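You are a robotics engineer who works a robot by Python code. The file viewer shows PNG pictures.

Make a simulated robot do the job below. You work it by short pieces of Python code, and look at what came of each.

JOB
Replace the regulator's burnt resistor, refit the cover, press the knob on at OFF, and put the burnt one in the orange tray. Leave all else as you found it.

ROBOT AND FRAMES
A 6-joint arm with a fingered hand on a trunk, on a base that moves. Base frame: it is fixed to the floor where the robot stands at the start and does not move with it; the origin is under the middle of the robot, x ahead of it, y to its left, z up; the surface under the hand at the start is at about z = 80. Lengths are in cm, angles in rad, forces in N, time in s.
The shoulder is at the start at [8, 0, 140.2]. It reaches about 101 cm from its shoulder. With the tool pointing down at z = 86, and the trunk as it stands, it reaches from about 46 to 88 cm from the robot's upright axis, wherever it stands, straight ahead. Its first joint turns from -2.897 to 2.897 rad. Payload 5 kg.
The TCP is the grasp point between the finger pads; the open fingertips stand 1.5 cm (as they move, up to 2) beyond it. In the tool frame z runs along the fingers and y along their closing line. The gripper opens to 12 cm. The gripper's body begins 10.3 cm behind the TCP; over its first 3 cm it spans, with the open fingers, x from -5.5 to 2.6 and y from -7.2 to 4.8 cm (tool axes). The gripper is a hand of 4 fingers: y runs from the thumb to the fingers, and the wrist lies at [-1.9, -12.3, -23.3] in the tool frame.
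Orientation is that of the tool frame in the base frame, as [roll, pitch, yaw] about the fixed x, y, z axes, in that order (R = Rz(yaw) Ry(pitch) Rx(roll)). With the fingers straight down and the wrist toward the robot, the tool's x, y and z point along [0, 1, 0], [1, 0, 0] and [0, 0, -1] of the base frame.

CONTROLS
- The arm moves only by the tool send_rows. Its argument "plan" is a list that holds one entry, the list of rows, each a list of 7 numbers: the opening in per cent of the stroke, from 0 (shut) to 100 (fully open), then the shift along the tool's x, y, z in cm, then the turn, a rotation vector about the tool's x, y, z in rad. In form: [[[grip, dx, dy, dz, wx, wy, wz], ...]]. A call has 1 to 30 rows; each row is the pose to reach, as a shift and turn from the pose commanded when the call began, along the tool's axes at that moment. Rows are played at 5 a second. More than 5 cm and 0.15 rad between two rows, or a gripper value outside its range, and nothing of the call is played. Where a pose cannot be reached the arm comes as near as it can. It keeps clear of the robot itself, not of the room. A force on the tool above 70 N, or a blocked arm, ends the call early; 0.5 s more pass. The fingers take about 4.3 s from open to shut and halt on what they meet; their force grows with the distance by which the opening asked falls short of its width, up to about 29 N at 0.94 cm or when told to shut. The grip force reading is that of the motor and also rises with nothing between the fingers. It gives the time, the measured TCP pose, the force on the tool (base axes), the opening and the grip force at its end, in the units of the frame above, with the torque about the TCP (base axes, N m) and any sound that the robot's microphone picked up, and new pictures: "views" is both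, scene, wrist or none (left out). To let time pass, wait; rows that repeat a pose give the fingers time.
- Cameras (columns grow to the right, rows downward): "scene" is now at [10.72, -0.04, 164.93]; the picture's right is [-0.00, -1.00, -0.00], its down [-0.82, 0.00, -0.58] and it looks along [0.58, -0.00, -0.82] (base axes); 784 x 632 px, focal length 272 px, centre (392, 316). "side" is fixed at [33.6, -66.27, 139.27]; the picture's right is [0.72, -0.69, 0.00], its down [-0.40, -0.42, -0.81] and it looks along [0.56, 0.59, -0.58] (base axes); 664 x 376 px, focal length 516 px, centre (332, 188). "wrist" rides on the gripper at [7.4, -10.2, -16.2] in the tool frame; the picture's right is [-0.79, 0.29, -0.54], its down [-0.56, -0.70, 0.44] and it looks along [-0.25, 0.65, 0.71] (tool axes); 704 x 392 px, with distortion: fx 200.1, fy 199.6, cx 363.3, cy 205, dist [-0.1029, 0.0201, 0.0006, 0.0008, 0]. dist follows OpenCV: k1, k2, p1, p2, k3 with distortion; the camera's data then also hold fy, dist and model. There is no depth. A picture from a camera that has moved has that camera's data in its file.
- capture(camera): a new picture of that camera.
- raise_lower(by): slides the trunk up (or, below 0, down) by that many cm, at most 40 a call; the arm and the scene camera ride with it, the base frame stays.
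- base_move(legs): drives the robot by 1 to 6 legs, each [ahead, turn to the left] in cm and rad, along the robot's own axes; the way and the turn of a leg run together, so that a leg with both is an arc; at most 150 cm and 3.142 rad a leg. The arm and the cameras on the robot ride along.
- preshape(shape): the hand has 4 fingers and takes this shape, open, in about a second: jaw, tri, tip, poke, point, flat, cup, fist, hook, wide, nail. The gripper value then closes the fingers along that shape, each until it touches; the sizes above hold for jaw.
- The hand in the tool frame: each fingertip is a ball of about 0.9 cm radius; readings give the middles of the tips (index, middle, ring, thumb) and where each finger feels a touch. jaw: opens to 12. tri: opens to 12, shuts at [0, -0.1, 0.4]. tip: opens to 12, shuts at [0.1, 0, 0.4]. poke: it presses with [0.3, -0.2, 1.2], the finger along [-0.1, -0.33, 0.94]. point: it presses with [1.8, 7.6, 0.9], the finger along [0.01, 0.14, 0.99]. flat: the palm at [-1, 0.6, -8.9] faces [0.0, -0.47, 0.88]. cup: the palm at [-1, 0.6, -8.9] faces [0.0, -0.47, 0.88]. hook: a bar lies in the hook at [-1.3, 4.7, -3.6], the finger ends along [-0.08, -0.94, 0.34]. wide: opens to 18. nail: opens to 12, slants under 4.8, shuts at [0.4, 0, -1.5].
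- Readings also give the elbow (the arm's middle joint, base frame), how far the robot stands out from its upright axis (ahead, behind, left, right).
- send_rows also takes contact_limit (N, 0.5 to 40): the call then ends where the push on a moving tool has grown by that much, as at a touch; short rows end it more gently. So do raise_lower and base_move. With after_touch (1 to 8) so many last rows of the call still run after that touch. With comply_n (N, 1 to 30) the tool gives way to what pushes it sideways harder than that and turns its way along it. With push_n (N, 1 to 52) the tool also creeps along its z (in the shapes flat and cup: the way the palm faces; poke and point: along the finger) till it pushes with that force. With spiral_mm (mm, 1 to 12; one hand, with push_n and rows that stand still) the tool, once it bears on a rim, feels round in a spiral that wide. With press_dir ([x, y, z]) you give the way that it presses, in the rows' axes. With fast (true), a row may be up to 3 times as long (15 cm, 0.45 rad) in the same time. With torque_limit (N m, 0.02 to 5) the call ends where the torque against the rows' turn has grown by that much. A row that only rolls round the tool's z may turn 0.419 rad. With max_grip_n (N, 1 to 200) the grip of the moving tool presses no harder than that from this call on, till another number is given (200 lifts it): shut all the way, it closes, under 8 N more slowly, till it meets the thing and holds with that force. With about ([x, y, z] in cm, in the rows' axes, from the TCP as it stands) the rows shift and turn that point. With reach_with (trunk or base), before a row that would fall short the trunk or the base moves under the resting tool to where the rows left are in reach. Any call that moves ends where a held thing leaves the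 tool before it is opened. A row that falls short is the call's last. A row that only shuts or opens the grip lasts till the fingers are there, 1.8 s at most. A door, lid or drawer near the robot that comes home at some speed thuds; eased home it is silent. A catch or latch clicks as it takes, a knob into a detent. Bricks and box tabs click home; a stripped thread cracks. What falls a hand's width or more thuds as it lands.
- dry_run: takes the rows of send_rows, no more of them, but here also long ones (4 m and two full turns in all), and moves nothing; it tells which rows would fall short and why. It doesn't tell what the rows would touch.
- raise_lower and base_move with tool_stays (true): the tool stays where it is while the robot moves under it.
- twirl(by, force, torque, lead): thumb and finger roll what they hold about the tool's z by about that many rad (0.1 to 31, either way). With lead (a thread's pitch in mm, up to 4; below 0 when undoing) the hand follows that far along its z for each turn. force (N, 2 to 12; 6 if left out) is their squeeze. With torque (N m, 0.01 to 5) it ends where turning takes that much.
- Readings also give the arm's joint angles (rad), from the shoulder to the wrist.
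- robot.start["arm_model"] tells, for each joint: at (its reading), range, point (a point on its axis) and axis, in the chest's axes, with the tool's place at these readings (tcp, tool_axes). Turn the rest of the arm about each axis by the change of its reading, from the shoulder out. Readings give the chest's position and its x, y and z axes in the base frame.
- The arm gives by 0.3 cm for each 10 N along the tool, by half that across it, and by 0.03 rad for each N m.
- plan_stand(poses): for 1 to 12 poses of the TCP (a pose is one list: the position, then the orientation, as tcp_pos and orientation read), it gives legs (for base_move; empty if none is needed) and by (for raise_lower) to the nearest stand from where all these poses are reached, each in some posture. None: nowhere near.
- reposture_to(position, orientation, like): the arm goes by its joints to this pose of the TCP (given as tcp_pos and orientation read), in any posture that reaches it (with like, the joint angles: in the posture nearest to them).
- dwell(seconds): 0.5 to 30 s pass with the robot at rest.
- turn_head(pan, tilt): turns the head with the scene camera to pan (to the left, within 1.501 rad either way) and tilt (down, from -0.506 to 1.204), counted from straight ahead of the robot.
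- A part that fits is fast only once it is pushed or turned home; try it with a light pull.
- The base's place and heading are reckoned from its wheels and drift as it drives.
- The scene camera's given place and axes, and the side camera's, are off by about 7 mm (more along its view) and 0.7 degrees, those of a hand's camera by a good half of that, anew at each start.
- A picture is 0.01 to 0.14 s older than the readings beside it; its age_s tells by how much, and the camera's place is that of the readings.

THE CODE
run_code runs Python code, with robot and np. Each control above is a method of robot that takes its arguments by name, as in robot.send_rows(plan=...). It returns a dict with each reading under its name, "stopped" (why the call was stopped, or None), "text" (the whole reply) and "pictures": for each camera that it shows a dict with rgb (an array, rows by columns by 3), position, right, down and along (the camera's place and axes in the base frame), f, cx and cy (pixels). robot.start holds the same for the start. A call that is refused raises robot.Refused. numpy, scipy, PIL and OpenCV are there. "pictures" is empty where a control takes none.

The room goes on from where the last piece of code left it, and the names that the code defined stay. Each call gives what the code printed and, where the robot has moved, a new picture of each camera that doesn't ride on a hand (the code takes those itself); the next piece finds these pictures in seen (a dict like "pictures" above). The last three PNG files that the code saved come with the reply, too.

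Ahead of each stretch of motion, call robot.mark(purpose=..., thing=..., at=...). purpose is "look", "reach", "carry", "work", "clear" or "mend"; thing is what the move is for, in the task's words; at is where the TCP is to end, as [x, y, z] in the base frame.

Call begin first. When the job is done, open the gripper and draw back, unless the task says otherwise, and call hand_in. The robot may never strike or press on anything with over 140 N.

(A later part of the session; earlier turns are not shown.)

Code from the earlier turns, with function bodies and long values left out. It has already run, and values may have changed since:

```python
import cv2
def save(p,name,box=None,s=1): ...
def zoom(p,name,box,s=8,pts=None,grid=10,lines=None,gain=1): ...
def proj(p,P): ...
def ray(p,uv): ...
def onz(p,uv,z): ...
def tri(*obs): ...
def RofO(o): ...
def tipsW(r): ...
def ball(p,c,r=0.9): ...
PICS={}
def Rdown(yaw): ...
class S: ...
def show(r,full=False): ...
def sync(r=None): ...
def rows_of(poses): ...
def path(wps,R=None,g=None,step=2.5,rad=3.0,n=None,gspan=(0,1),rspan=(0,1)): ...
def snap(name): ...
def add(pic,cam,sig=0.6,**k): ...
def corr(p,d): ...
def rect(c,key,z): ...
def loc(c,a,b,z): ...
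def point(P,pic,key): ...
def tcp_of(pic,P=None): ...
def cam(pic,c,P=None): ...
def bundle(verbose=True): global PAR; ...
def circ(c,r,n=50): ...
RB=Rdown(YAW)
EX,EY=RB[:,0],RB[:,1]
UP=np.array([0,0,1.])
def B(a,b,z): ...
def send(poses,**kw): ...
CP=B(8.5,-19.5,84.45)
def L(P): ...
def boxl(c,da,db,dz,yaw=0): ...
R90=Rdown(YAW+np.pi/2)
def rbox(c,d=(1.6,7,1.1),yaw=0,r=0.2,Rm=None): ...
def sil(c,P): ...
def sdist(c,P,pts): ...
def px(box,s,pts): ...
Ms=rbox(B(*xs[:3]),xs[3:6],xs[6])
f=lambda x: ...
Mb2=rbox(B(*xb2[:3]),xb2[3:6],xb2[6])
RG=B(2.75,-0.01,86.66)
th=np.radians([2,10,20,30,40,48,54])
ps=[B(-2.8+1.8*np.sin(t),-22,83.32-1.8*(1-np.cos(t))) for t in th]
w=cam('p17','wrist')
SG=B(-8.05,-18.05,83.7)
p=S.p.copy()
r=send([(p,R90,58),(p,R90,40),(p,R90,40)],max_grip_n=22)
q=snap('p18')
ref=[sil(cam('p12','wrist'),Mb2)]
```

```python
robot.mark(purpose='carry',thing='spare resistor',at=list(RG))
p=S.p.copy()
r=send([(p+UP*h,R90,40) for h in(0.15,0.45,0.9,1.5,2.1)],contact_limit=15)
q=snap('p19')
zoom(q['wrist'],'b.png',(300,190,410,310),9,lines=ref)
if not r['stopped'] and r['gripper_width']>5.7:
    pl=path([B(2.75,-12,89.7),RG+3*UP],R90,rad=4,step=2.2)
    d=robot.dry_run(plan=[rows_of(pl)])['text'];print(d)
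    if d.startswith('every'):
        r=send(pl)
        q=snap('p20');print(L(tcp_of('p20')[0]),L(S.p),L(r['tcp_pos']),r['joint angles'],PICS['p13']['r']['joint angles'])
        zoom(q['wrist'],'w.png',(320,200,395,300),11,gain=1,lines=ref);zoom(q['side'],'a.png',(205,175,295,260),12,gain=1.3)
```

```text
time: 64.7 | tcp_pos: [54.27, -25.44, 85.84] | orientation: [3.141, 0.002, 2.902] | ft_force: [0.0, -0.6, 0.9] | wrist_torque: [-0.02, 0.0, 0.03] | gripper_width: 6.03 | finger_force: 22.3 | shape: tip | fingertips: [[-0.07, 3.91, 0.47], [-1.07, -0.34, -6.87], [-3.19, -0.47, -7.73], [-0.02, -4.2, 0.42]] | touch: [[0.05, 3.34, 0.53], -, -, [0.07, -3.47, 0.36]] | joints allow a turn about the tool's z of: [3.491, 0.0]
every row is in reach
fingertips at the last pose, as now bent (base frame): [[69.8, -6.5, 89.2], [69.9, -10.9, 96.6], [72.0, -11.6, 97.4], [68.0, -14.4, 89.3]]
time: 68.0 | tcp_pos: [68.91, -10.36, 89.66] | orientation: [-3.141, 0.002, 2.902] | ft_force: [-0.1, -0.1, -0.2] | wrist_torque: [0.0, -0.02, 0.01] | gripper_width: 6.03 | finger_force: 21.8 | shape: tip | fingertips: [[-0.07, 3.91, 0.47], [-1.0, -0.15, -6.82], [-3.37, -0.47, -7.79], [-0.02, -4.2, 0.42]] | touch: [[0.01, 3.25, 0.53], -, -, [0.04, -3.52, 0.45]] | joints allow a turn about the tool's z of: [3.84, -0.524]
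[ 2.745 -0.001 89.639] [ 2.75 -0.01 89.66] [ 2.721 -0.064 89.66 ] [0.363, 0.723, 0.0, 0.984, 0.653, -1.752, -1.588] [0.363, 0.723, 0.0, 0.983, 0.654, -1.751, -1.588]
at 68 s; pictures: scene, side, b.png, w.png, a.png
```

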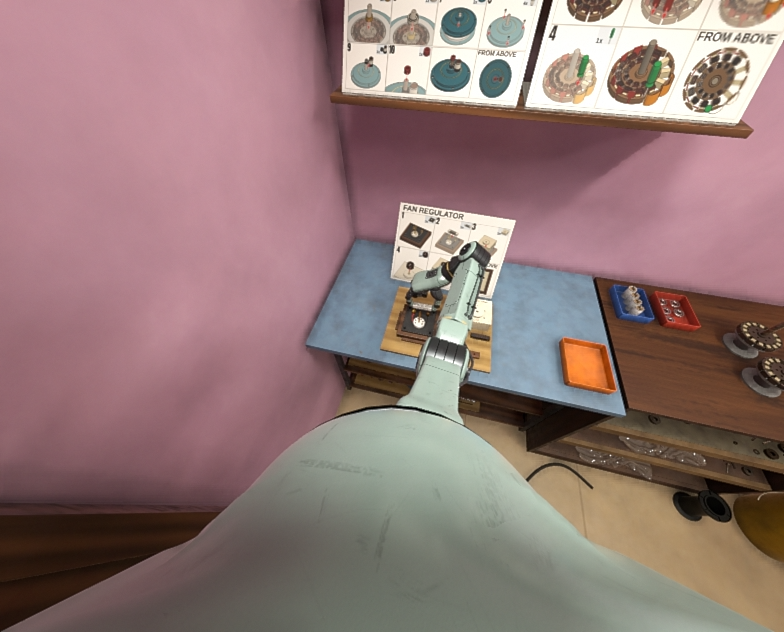

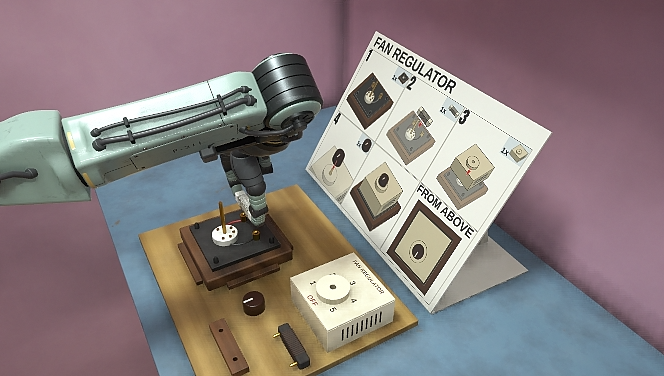

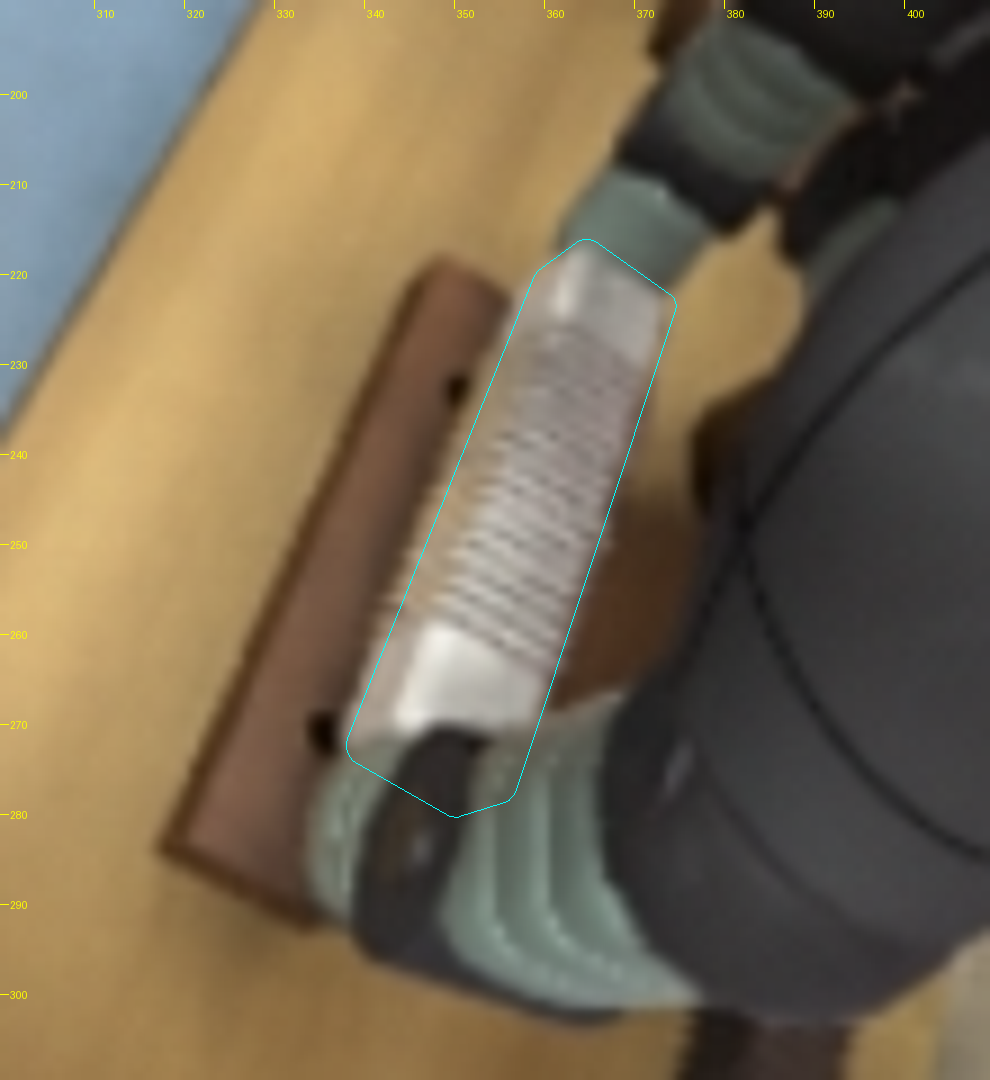

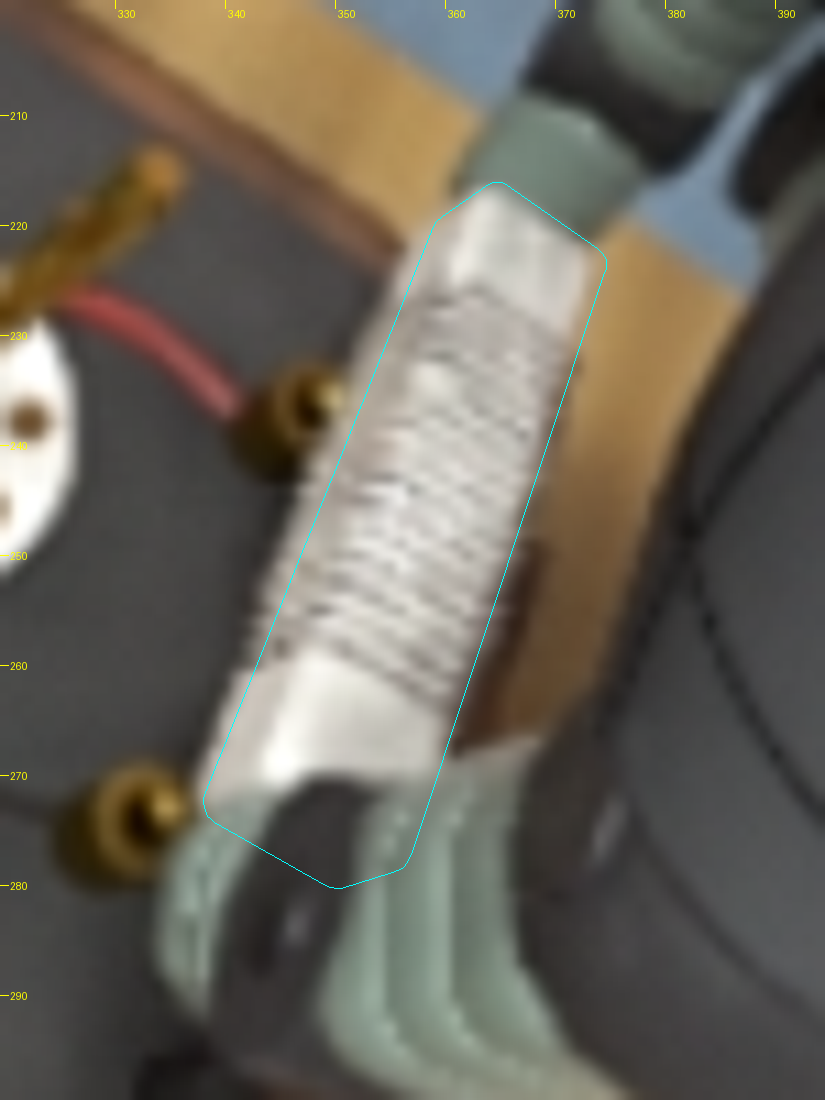

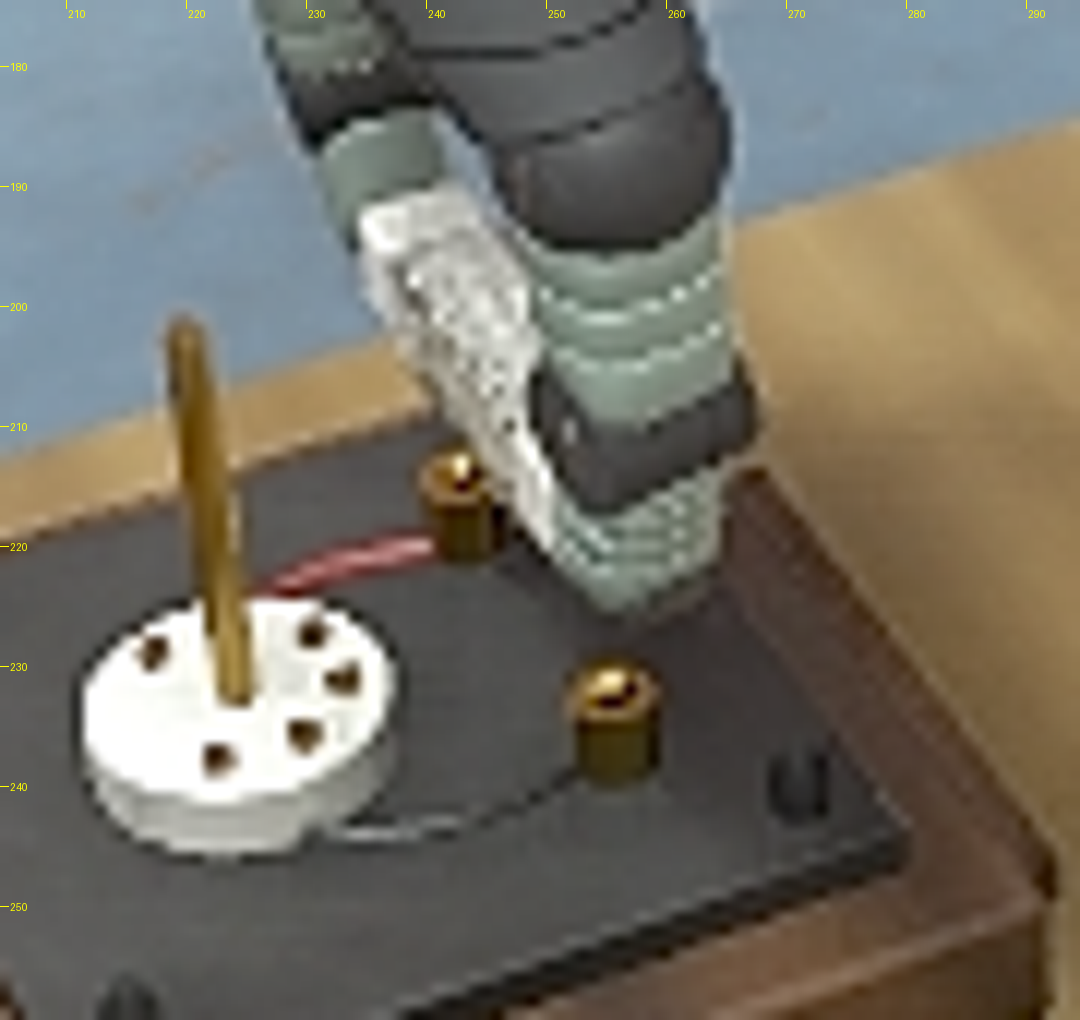

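```python
def ortho(pic,c,cen,z,ha=3,hb=5,res=0.01*1.25,gain=1):
    a=np.arange(-ha,ha,res);b=np.arange(hb,-hb,-res);aa,bb=np.meshgrid(a,b)
    P=np.array([cen[0],cen[1],z])+aa.reshape(-1,1)*EY+bb.reshape(-1,1)*EX
    uv=proj(cam(pic,c),P).astype(np.float32).reshape(aa.shape+(2,))
    im=cv2.remap(PICS[pic][c]['rgb'],uv[...,0],uv[...,1],cv2.INTER_CUBIC)
    return (255*(im/255.)**(1/gain)).astype(np.uint8)
ims=[]
for pic,gn in(('p12',2),('p13',2),('p18',1),('p20',1)):
    p=tcp_of(pic)[0];im=ortho(pic,'wrist',p,p[2]+0.2,ha=2,hb=4.5,gain=gn).copy()
    for a in(-.8,.8): im[::4,int((a+2)/.0125)]=(0,255,255)
    for b in(-3.5,-2.3,2.3,3.5): im[int((4.5-b)/.0125),::4]=(0,255,255)
    ims.append(im)
save(np.hstack(ims),'w.png')
for uv in px((300,190),9,[(461,390),(324,733)]): print('rest hole',L(onz(cam('p19','wrist'),uv,82.2))-L(tcp_of('p19')[0]))
for uv in px((320,200),11,[(311,406),(140,818)]): print('socket',L(onz(cam('p20','wrist'),uv,85.55))-L(tcp_of('p20')[0]))
for uv in px((205,175),12,[(460,477),(613,690)]): print('socket side',L(onz(cam('p20','side'),uv,85.55)))
```

```text
rest hole [ 0.003  2.89  -3.581]
rest hole [ 0.02  -2.358 -3.581]
socket [-0.026  2.547 -4.089]
socket [-0.036 -2.615 -4.089]
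socket side [ 2.708  2.325 85.55 ]
socket side [ 2.758 -2.803 85.55 ]
at 68 s; pictures: w.png
```

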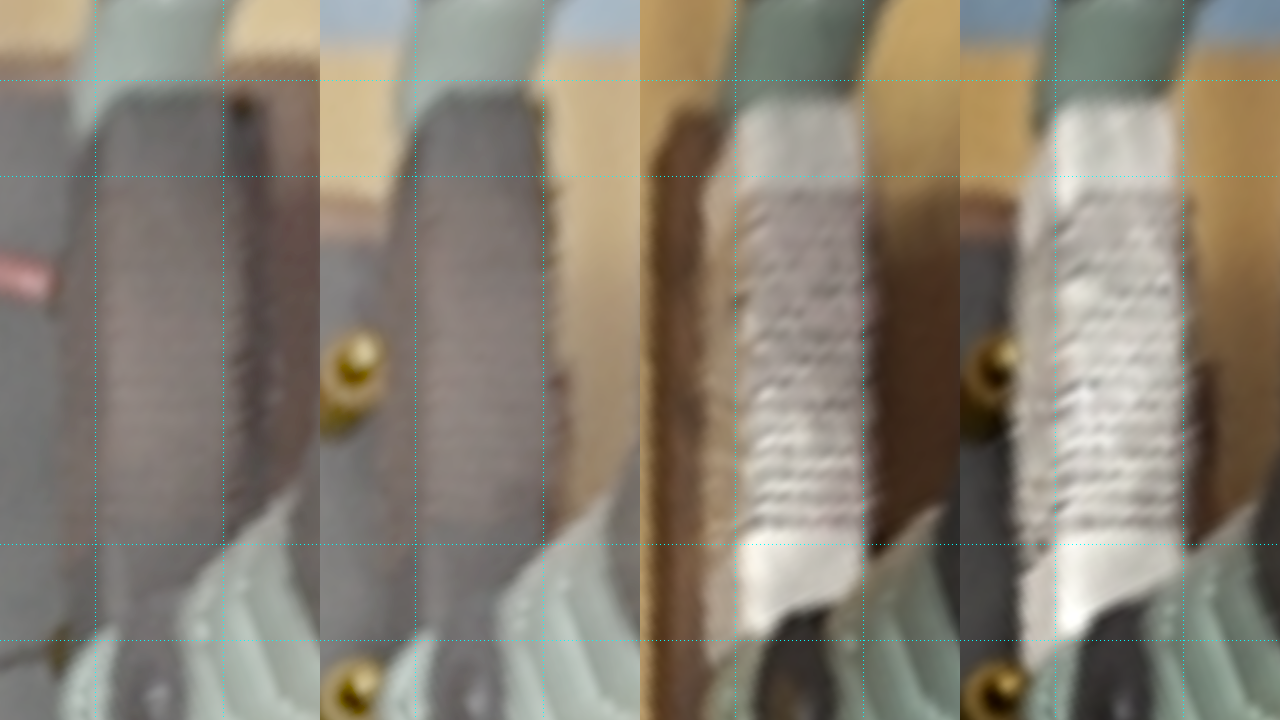

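```python
RI=RG+0.04*EY+0.06*EX
robot.mark(purpose='work',thing='spare resistor',at=list(RI))
r=send([(RI+UP*h,R90,40) for h in(2.4,1.8,1.45,1.2,1.0,0.8,0.6,0.4,0.2,0.0)],contact_limit=6)
q=snap('p21');print(L(tcp_of('p21')[0]),L(S.p),L(r['tcp_pos']))
zoom(q['wrist'],'w.png',(300,190,410,310),9,gain=1.2,lines=ref);zoom(q['side'],'a.png',(205,175,295,260),12,gain=1.3,lines=[sil(cam('p21','side'),Mb2)])
```

```text
time: 70.7 | tcp_pos: [69.07, -10.25, 87.21] | orientation: [3.141, 0.002, 2.902] | ft_force: [-0.3, -0.8, -1.4] | wrist_torque: [0.04, -0.01, 0.01] | gripper_width: 6.0 | finger_force: 21.8 | shape: tip | fingertips: [[-0.07, 3.91, 0.47], [-1.0, -0.15, -6.82], [-3.37, -0.47, -7.79], [-0.03, -4.11, 0.43]] | touch: [[0.09, 3.33, 0.46], -, -, [-0.02, -3.53, 0.46]] | joints allow a turn about the tool's z of: [3.665, -0.349] | stopped in row 10: the force on the tool changed by as much as was asked; the commanded pose now lies on the row's line, as far along as the tool got
[ 2.852  0.044 87.231] [ 2.79  0.05 87.21] [ 2.851  0.08  87.21 ]
at 71 s; pictures: scene, side, w.png, a.png
```

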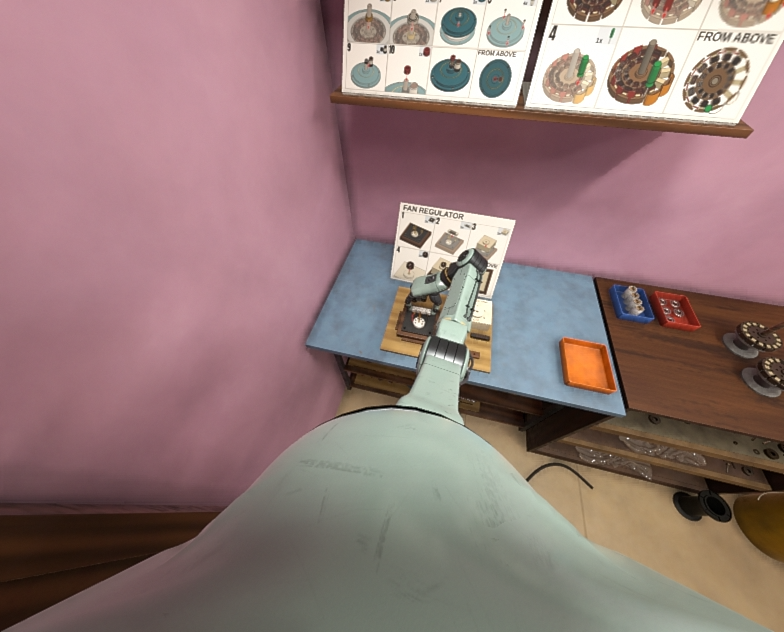

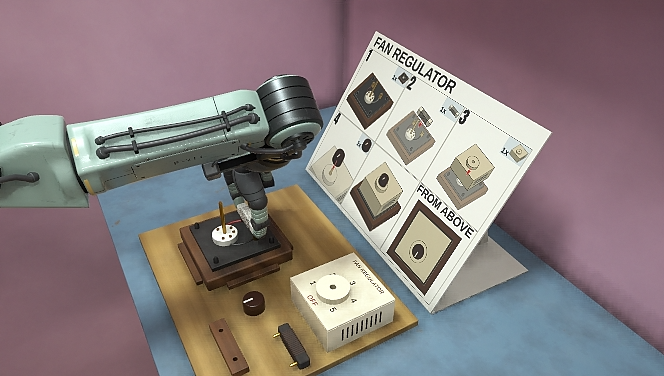

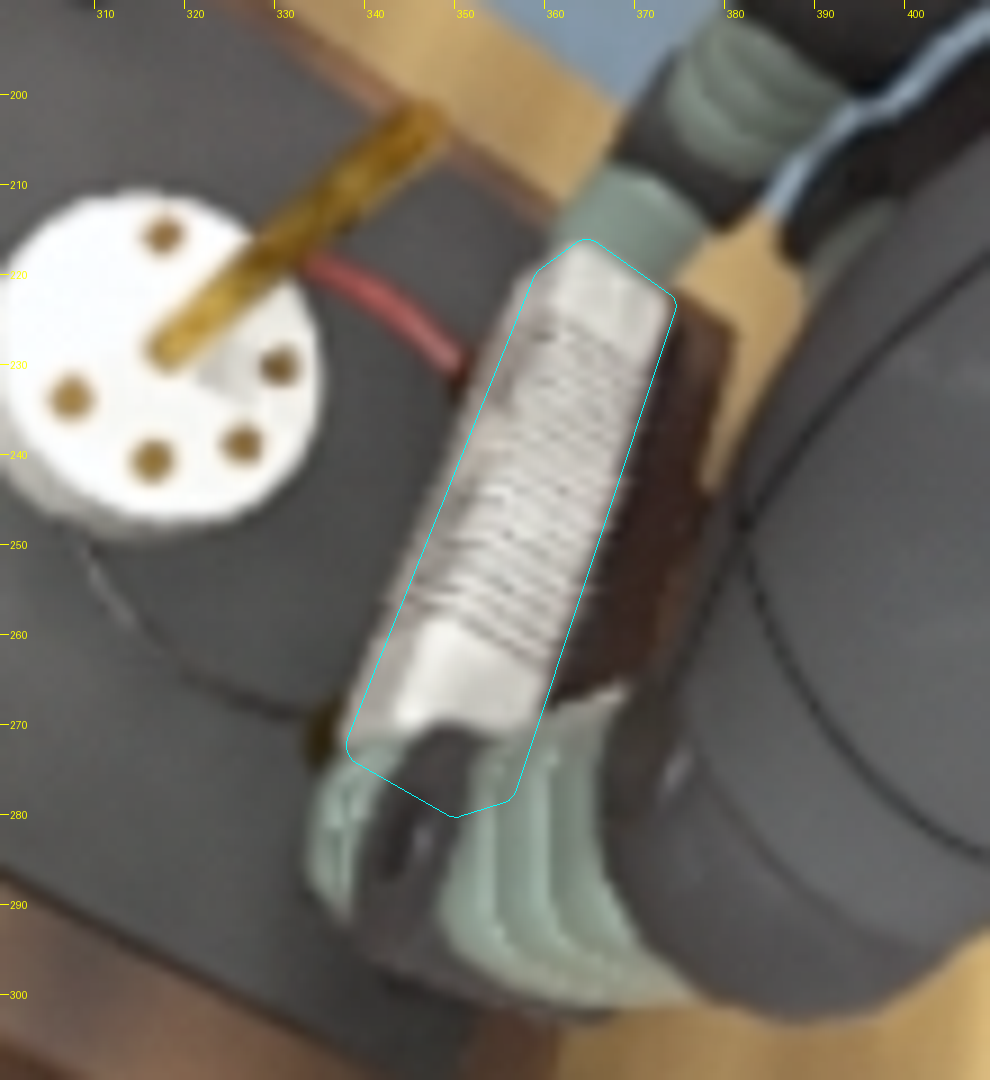

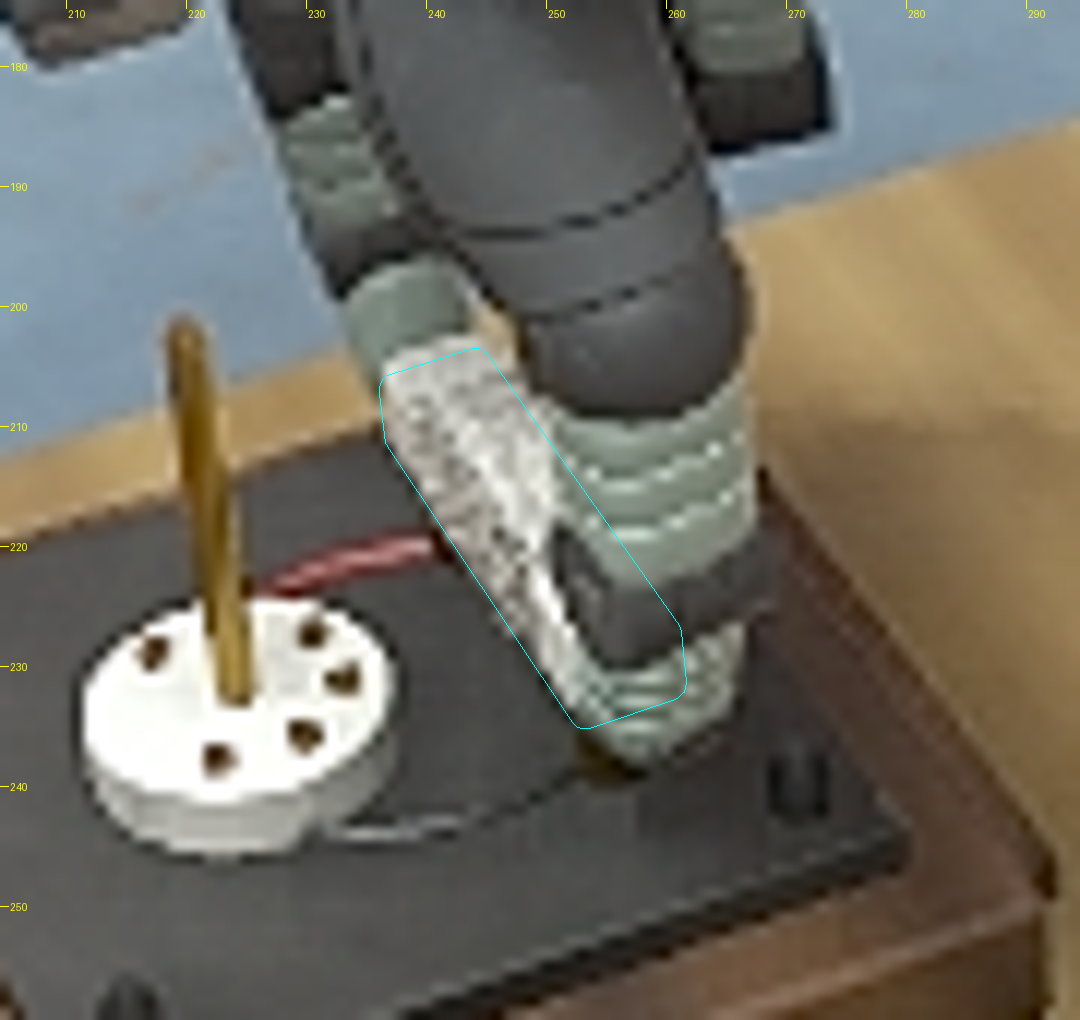

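```python
RI=RI-0.05*EY
r=send([(RI+UP*h,R90,40) for h in(0.3,0.1,-0.1,-0.3,-0.45,-0.45,-0.45)],contact_limit=28,max_grip_n=28)
q=snap('p22');print(L(tcp_of('p22')[0]),L(S.p),L(r['tcp_pos']))
zoom(q['wrist'],'w.png',(300,190,410,310),9,gain=1.2,lines=ref);zoom(q['side'],'a.png',(205,175,295,260),12,gain=1.3,lines=[sil(cam('p21','side'),Mb2)])
```

```text
time: 72.3 | tcp_pos: [68.97, -10.24, 86.68] | orientation: [3.141, 0.007, 2.902] | ft_force: [-0.4, 1.4, 10.6] | mean force: [-1.04, 1.26, 10.94] | wrist_torque: [-0.05, 0.03, -0.04] | gripper_width: 5.93 | finger_force: 27.8 | shape: tip | fingertips: [[0.05, 3.74, 0.44], [-1.0, -0.15, -6.82], [-3.37, -0.47, -7.79], [0.0, -4.21, 0.38]] | touch: [[-0.04, 3.32, 0.35], -, -, [0.0, -3.5, 0.46]] | joints allow a turn about the tool's z of: [3.665, -0.349] | heard: snap
[ 2.79   0.081 86.688] [ 2.74  0.05 86.21] [ 2.751  0.066 86.68 ]
at 72 s; pictures: scene, side, w.png, a.png
```

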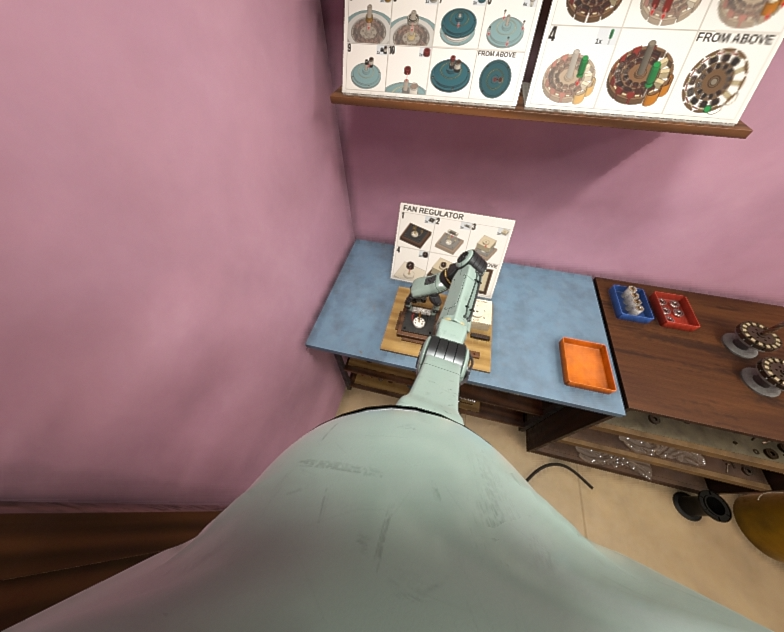

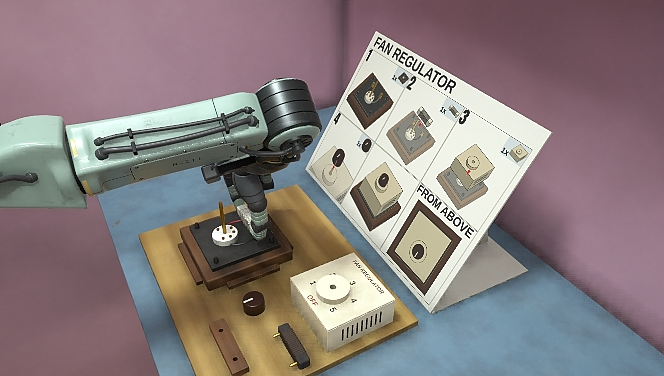

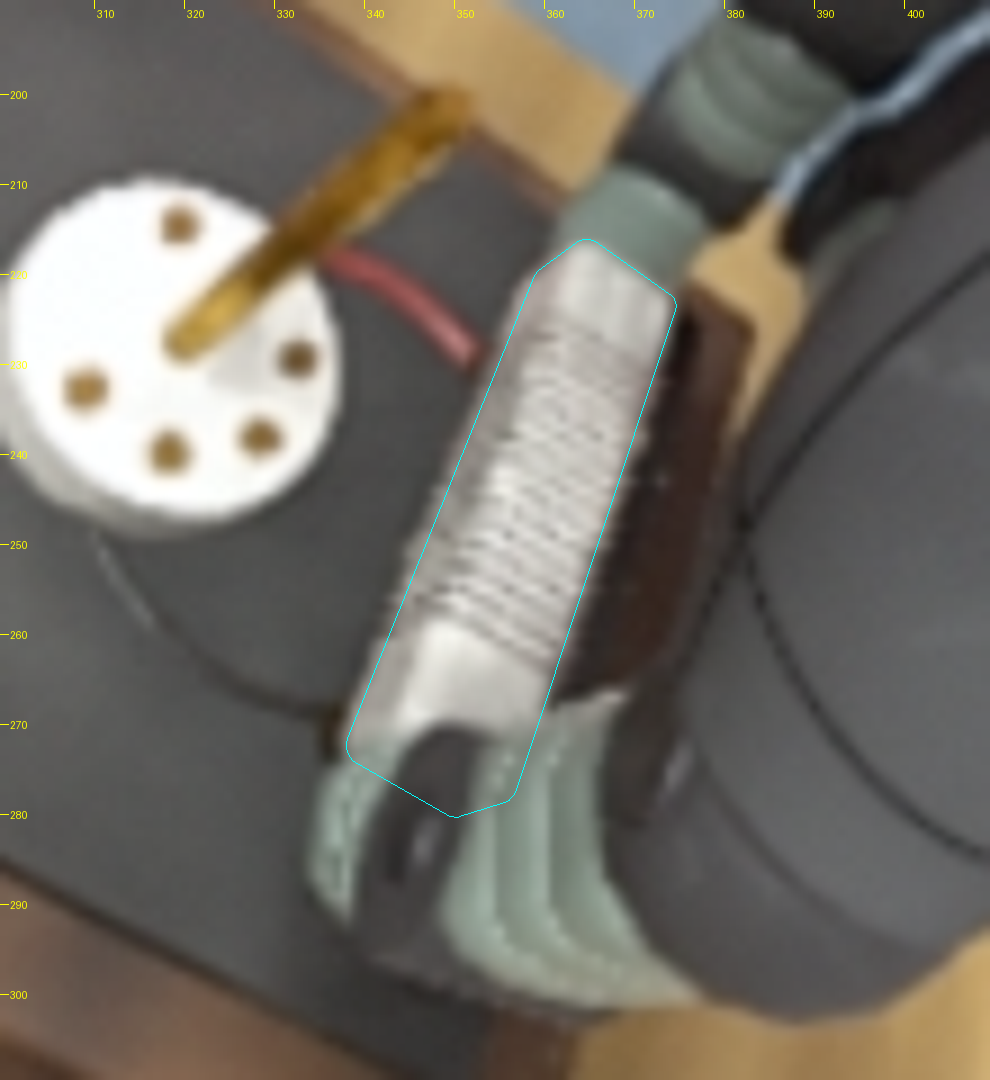

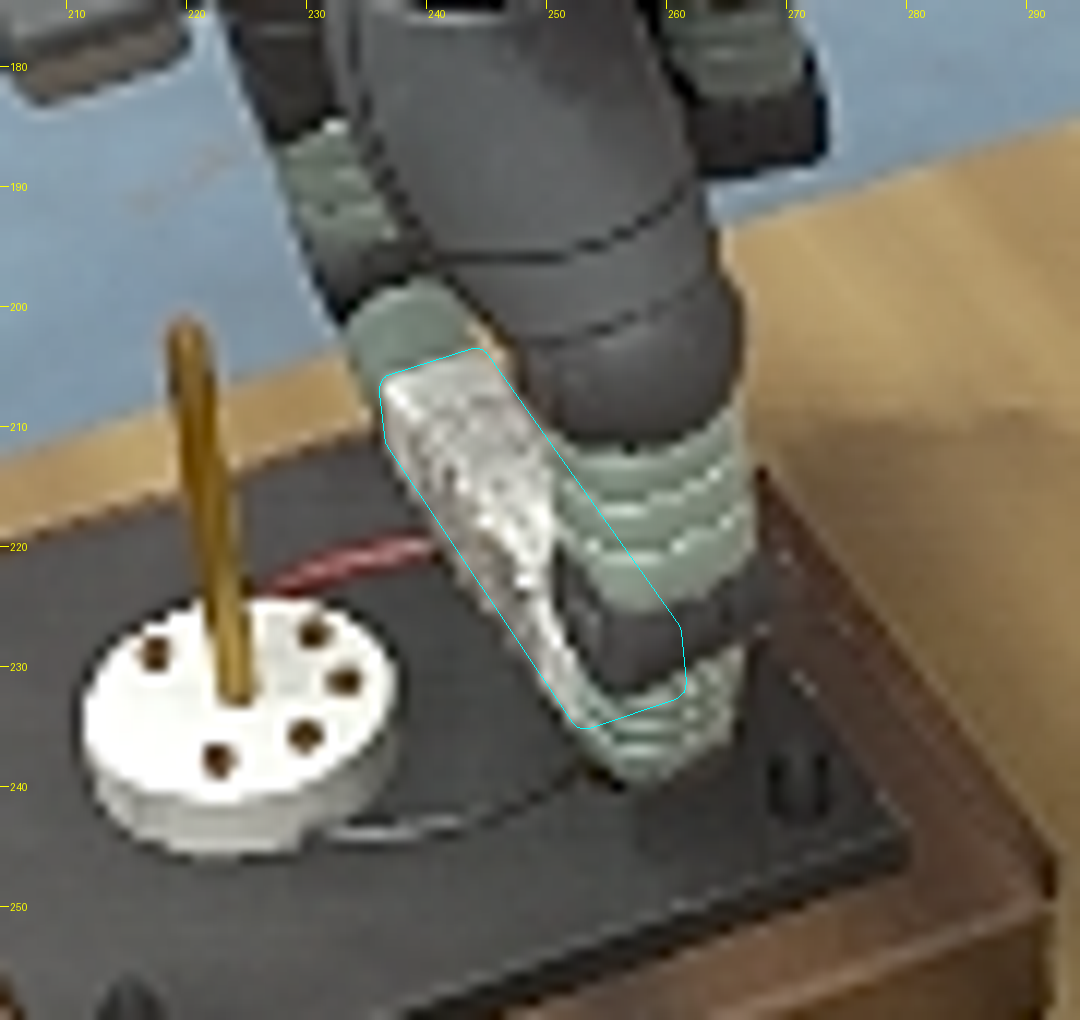

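```python
p=RI.copy();p[2]=86.83
robot.mark(purpose='work',thing='spare resistor',at=list(p))
r=send([(p-0.2*UP,R90,40),(p,R90,40),(p,R90,40),(p,R90,40)])
q=snap('p23');print(L(tcp_of('p23')[0]),L(S.p),L(r['tcp_pos']))
```

```text
time: 73.2 | tcp_pos: [69.05, -10.13, 86.76] | orientation: [3.141, 0.002, 2.902] | ft_force: [-1.0, 2.6, 0.4] | mean force: [-0.24, 1.54, 0.91] | wrist_torque: [-0.09, 0.0, -0.03] | gripper_width: 5.93 | finger_force: 28.2 | shape: tip | fingertips: [[-0.03, 3.89, 0.5], [-1.0, -0.15, -6.82], [-3.37, -0.47, -7.79], [0.0, -4.21, 0.38]] | touch: [[0.01, 3.29, 0.5], -, -, [0.01, -3.46, 0.43]] | joints allow a turn about the tool's z of: [3.665, -0.349]
[ 2.865  0.119 86.721] [ 2.74  0.05 86.83] [ 2.803  0.192 86.76 ]
at 73 s; pictures: scene, side
```

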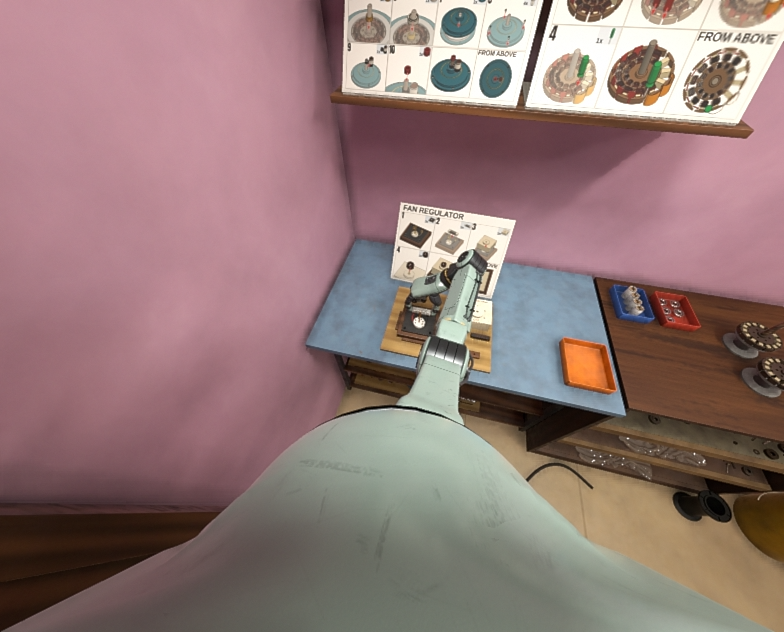

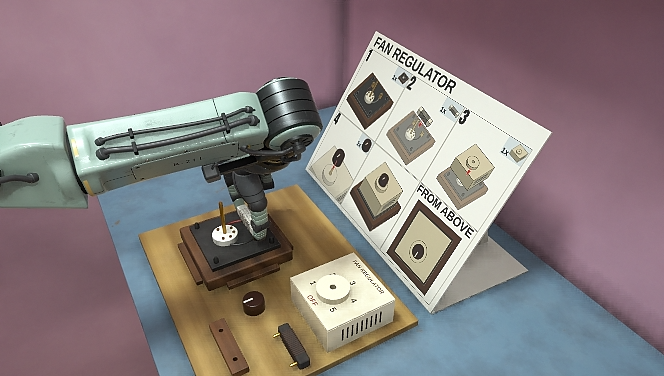

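```python
p=S.p+0.15*UP
r=send([(p,R90,40),(p,R90,40),(p,R90,40)])
q=snap('p24');print(L(tcp_of('p24')[0]),L(S.p),L(r['tcp_pos']))
zoom(q['side'],'a.png',(205,175,295,260),12,gain=1.3,lines=[sil(cam('p21','side'),Mb2)])
```

```text
time: 73.9 | tcp_pos: [69.04, -10.14, 86.81] | orientation: [3.141, 0.0, 2.902] | ft_force: [-0.1, 2.5, -3.6] | mean force: [-0.07, 2.29, -3.23] | wrist_torque: [0.03, -0.03, -0.02] | gripper_width: 5.91 | finger_force: 28.2 | shape: tip | fingertips: [[-0.03, 3.89, 0.5], [-1.0, -0.15, -6.82], [-3.37, -0.47, -7.79], [0.0, -4.21, 0.38]] | touch: [[-0.03, 3.31, 0.45], -, -, [-0.02, -3.57, 0.36]] | joints allow a turn about the tool's z of: [3.665, -0.349]
[ 2.837  0.099 86.746] [ 2.74  0.05 86.98] [ 2.796  0.18  86.81 ]
at 74 s; pictures: scene, side, a.png
```

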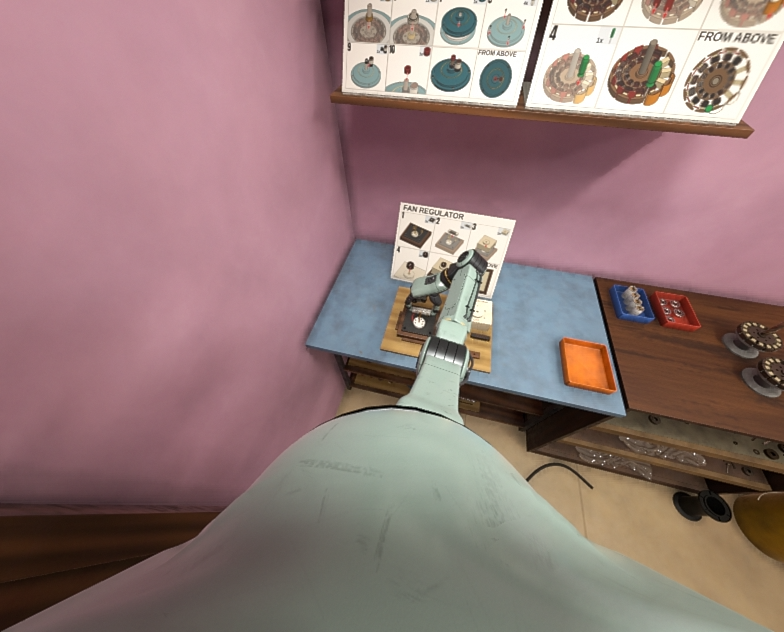

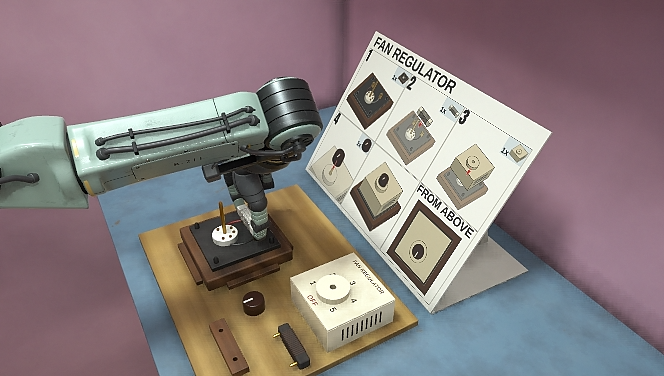

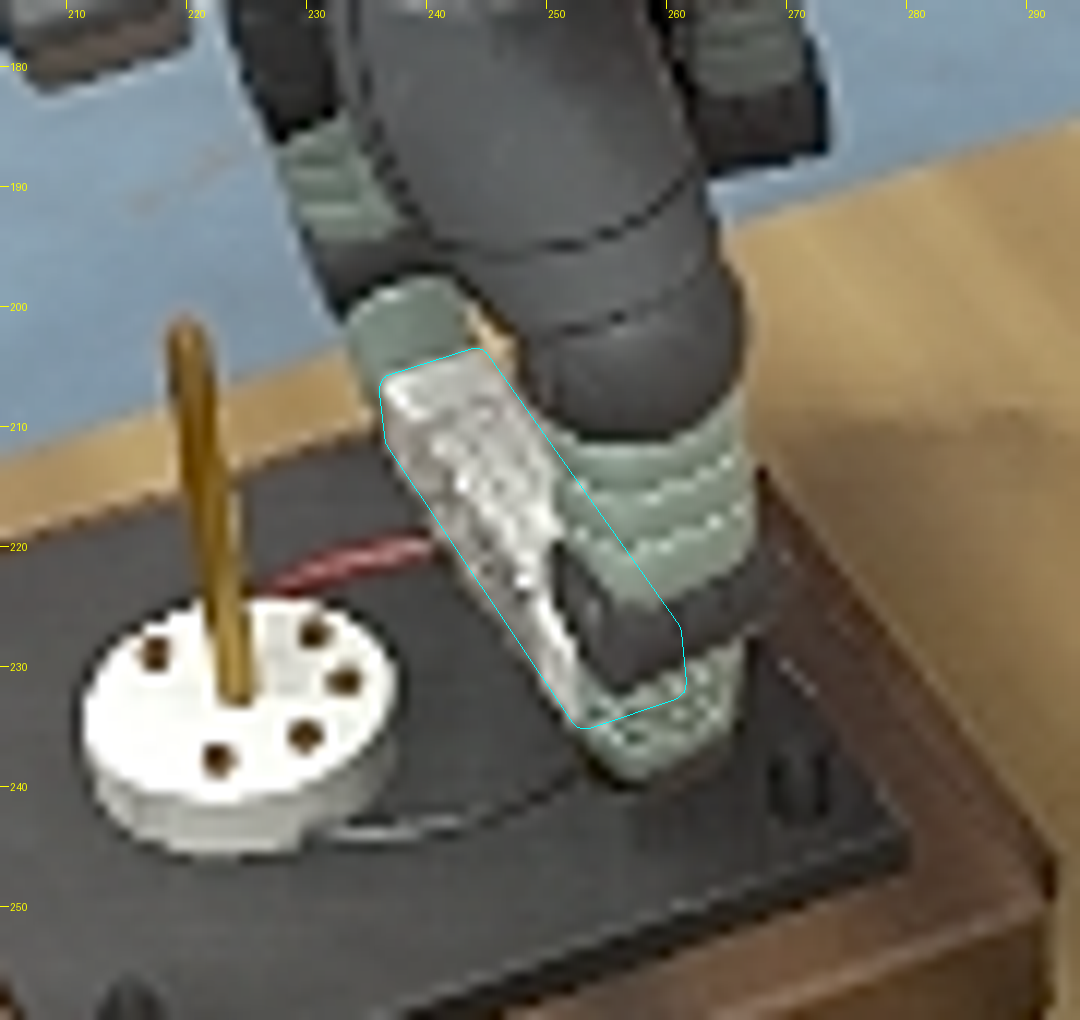

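```python
p=S.p-0.15*UP
robot.mark(purpose='clear',thing='spare resistor',at=list(p))
r=send([(p,R90,72)])
robot.mark(purpose='reach',thing='cover',at=list(CP))
if 'touch' not in r['text']:
    S.p=S.p+np.array([0.04,0,-0.06])
    r=send(path([B(2.8,0,95),B(8.5,-19.5,95),CP+5.5*UP],RB,100,rad=3,n=24,rspan=(0.17,0.92),gspan=(0.05,0.6)))
    if not r['stopped']: show(robot.preshape(shape='tri'))
q=snap('p25');print(L(tcp_of('p25')[0]),L(S.p),L(r['tcp_pos']))
save(q['wrist'],'w.png',s=2)
zoom(q['wrist'],'a.png',(0,130,240,300),5,lines=[sil(cam('p25','wrist'),Mb2)])
```

```text
time: 74.6 | tcp_pos: [69.05, -10.17, 86.8] | orientation: [3.14, 0.002, 2.902] | ft_force: [-0.4, 0.8, -0.1] | wrist_torque: [-0.01, 0.0, -0.01] | gripper_width: 6.51 | finger_force: 0.1 | shape: tip | fingertips: [[0.06, 4.02, 0.52], [-1.0, -0.15, -6.82], [-3.37, -0.47, -7.79], [0.0, -4.36, 0.54]] | touch: [[0.01, 3.34, 0.51], -, -, [0.04, -3.51, 0.38]] | joints allow a turn about the tool's z of: [3.665, -0.349]
[ 2.677  0.059 86.791] [ 2.74  0.05 86.83] [ 2.812  0.153 86.8  ]
at 75 s; pictures: scene, side, w.png, a.png
```

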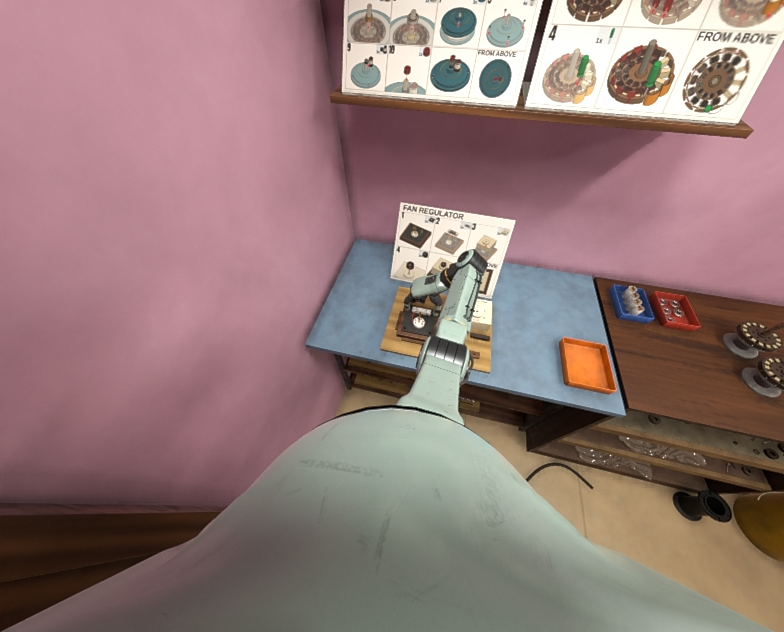

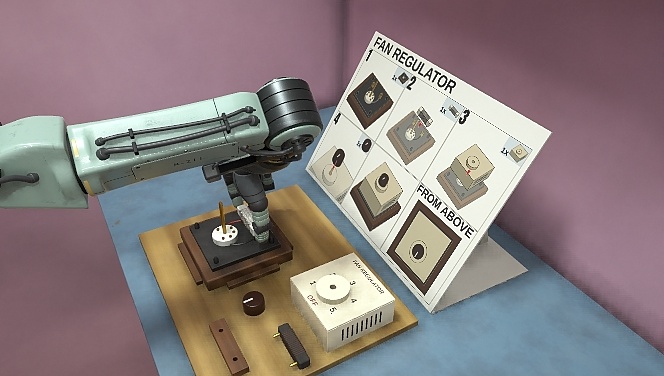

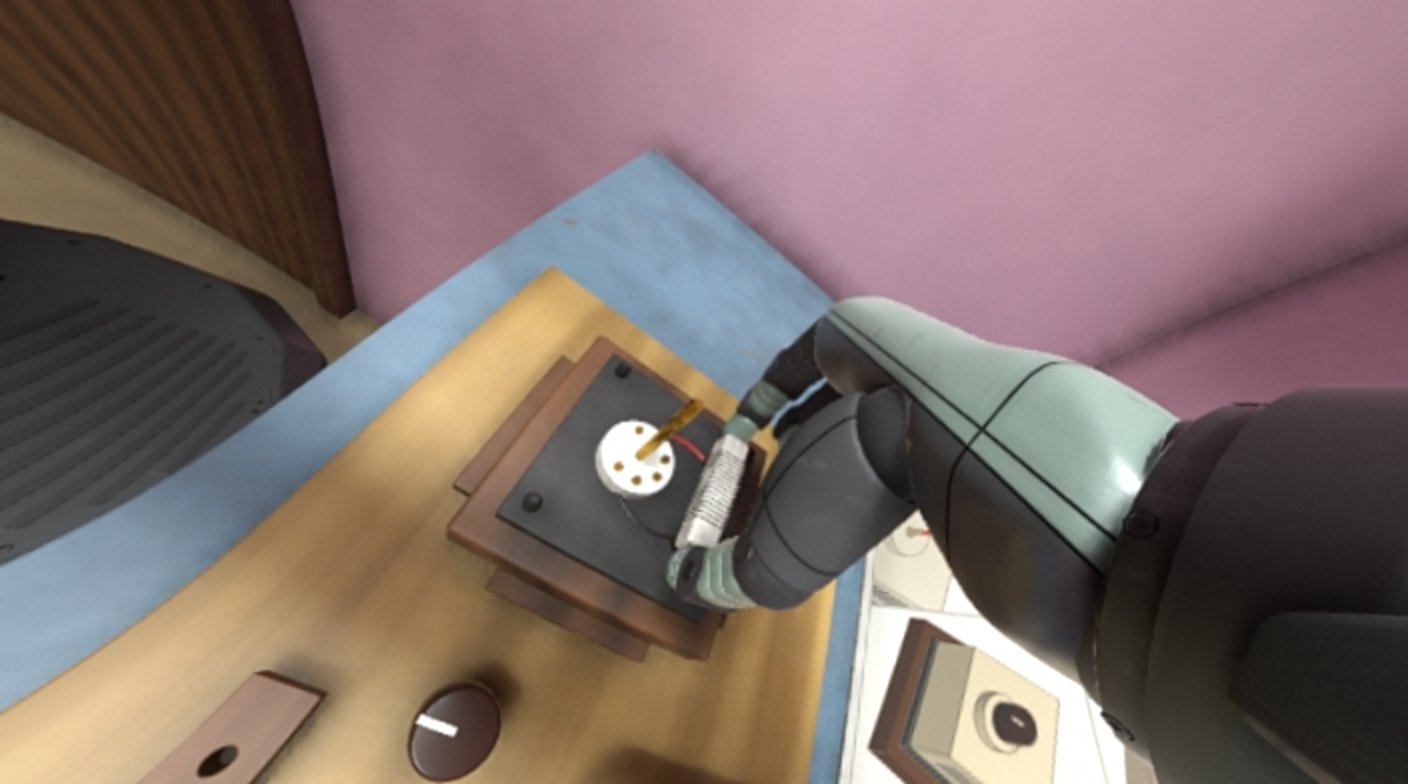

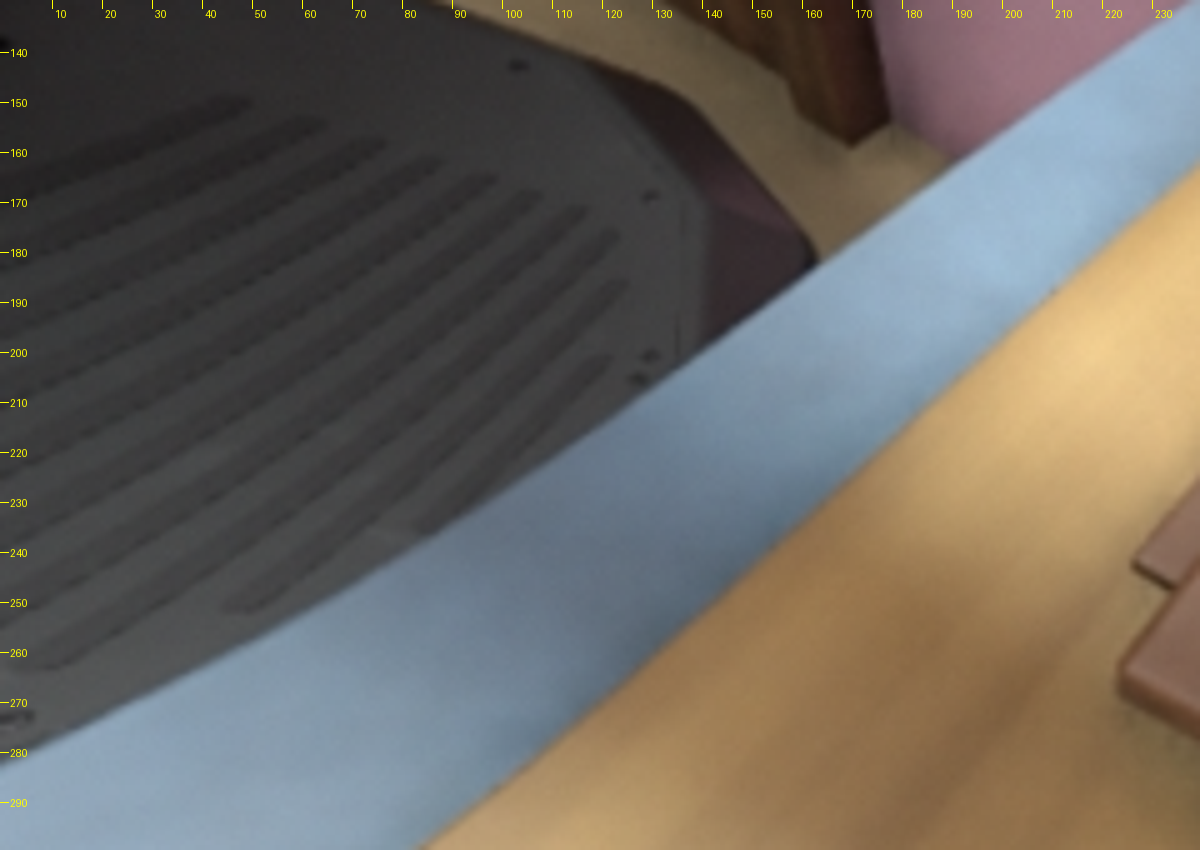

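```python
S.p=S.p+np.array([0.02,0.03,-0.04])
r=send([(S.p.copy(),R90,76)]+path([B(2.8,0,95),B(8.5,-19.5,95),CP+5.5*UP],RB,100,rad=3,n=24,rspan=(0.17,0.92),gspan=(-0.1,0.6)))
if not r['stopped']: show(robot.preshape(shape='tri'))
q=snap('p25');print(L(tcp_of('p25')[0]),L(S.p),L(r['tcp_pos']))
save(q['wrist'],'w.png',s=2)
zoom(q['wrist'],'a.png',(0,130,240,300),5,lines=[sil(cam('p25','wrist'),Mb2)])
```

```text
time: 80.7 | tcp_pos: [69.99, -30.74, 90.32] | orientation: [-3.138, -0.003, 1.336] | ft_force: [0.2, -1.1, -0.1] | wrist_torque: [0.02, -0.02, 0.03] | gripper_width: 11.48 | finger_force: 0.2 | shape: tip | fingertips: [[0.07, 6.83, 0.27], [-1.06, -0.48, -5.48], [-3.34, -0.9, -6.61], [0.03, -6.93, 0.31]] | joints allow a turn about the tool's z of: [1.92, -1.047]
time: 81.6 | tcp_pos: [69.98, -30.73, 90.32] | orientation: [-3.138, -0.003, 1.338] | ft_force: [-0.2, 0.1, 0.4] | wrist_torque: [-0.02, 0.01, 0.01] | gripper_width: 11.48 | finger_force: 0.0 | shape: tri | fingertips: [[1.04, 6.93, 0.35], [-1.35, 6.05, 0.5], [-3.34, -0.9, -6.61], [0.03, -6.93, 0.31]]
[  8.478 -19.633  90.041] [  8.5  -19.5   90.22] [  8.546 -19.624  90.32 ]
at 82 s; pictures: scene, side, w.png, a.png
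```

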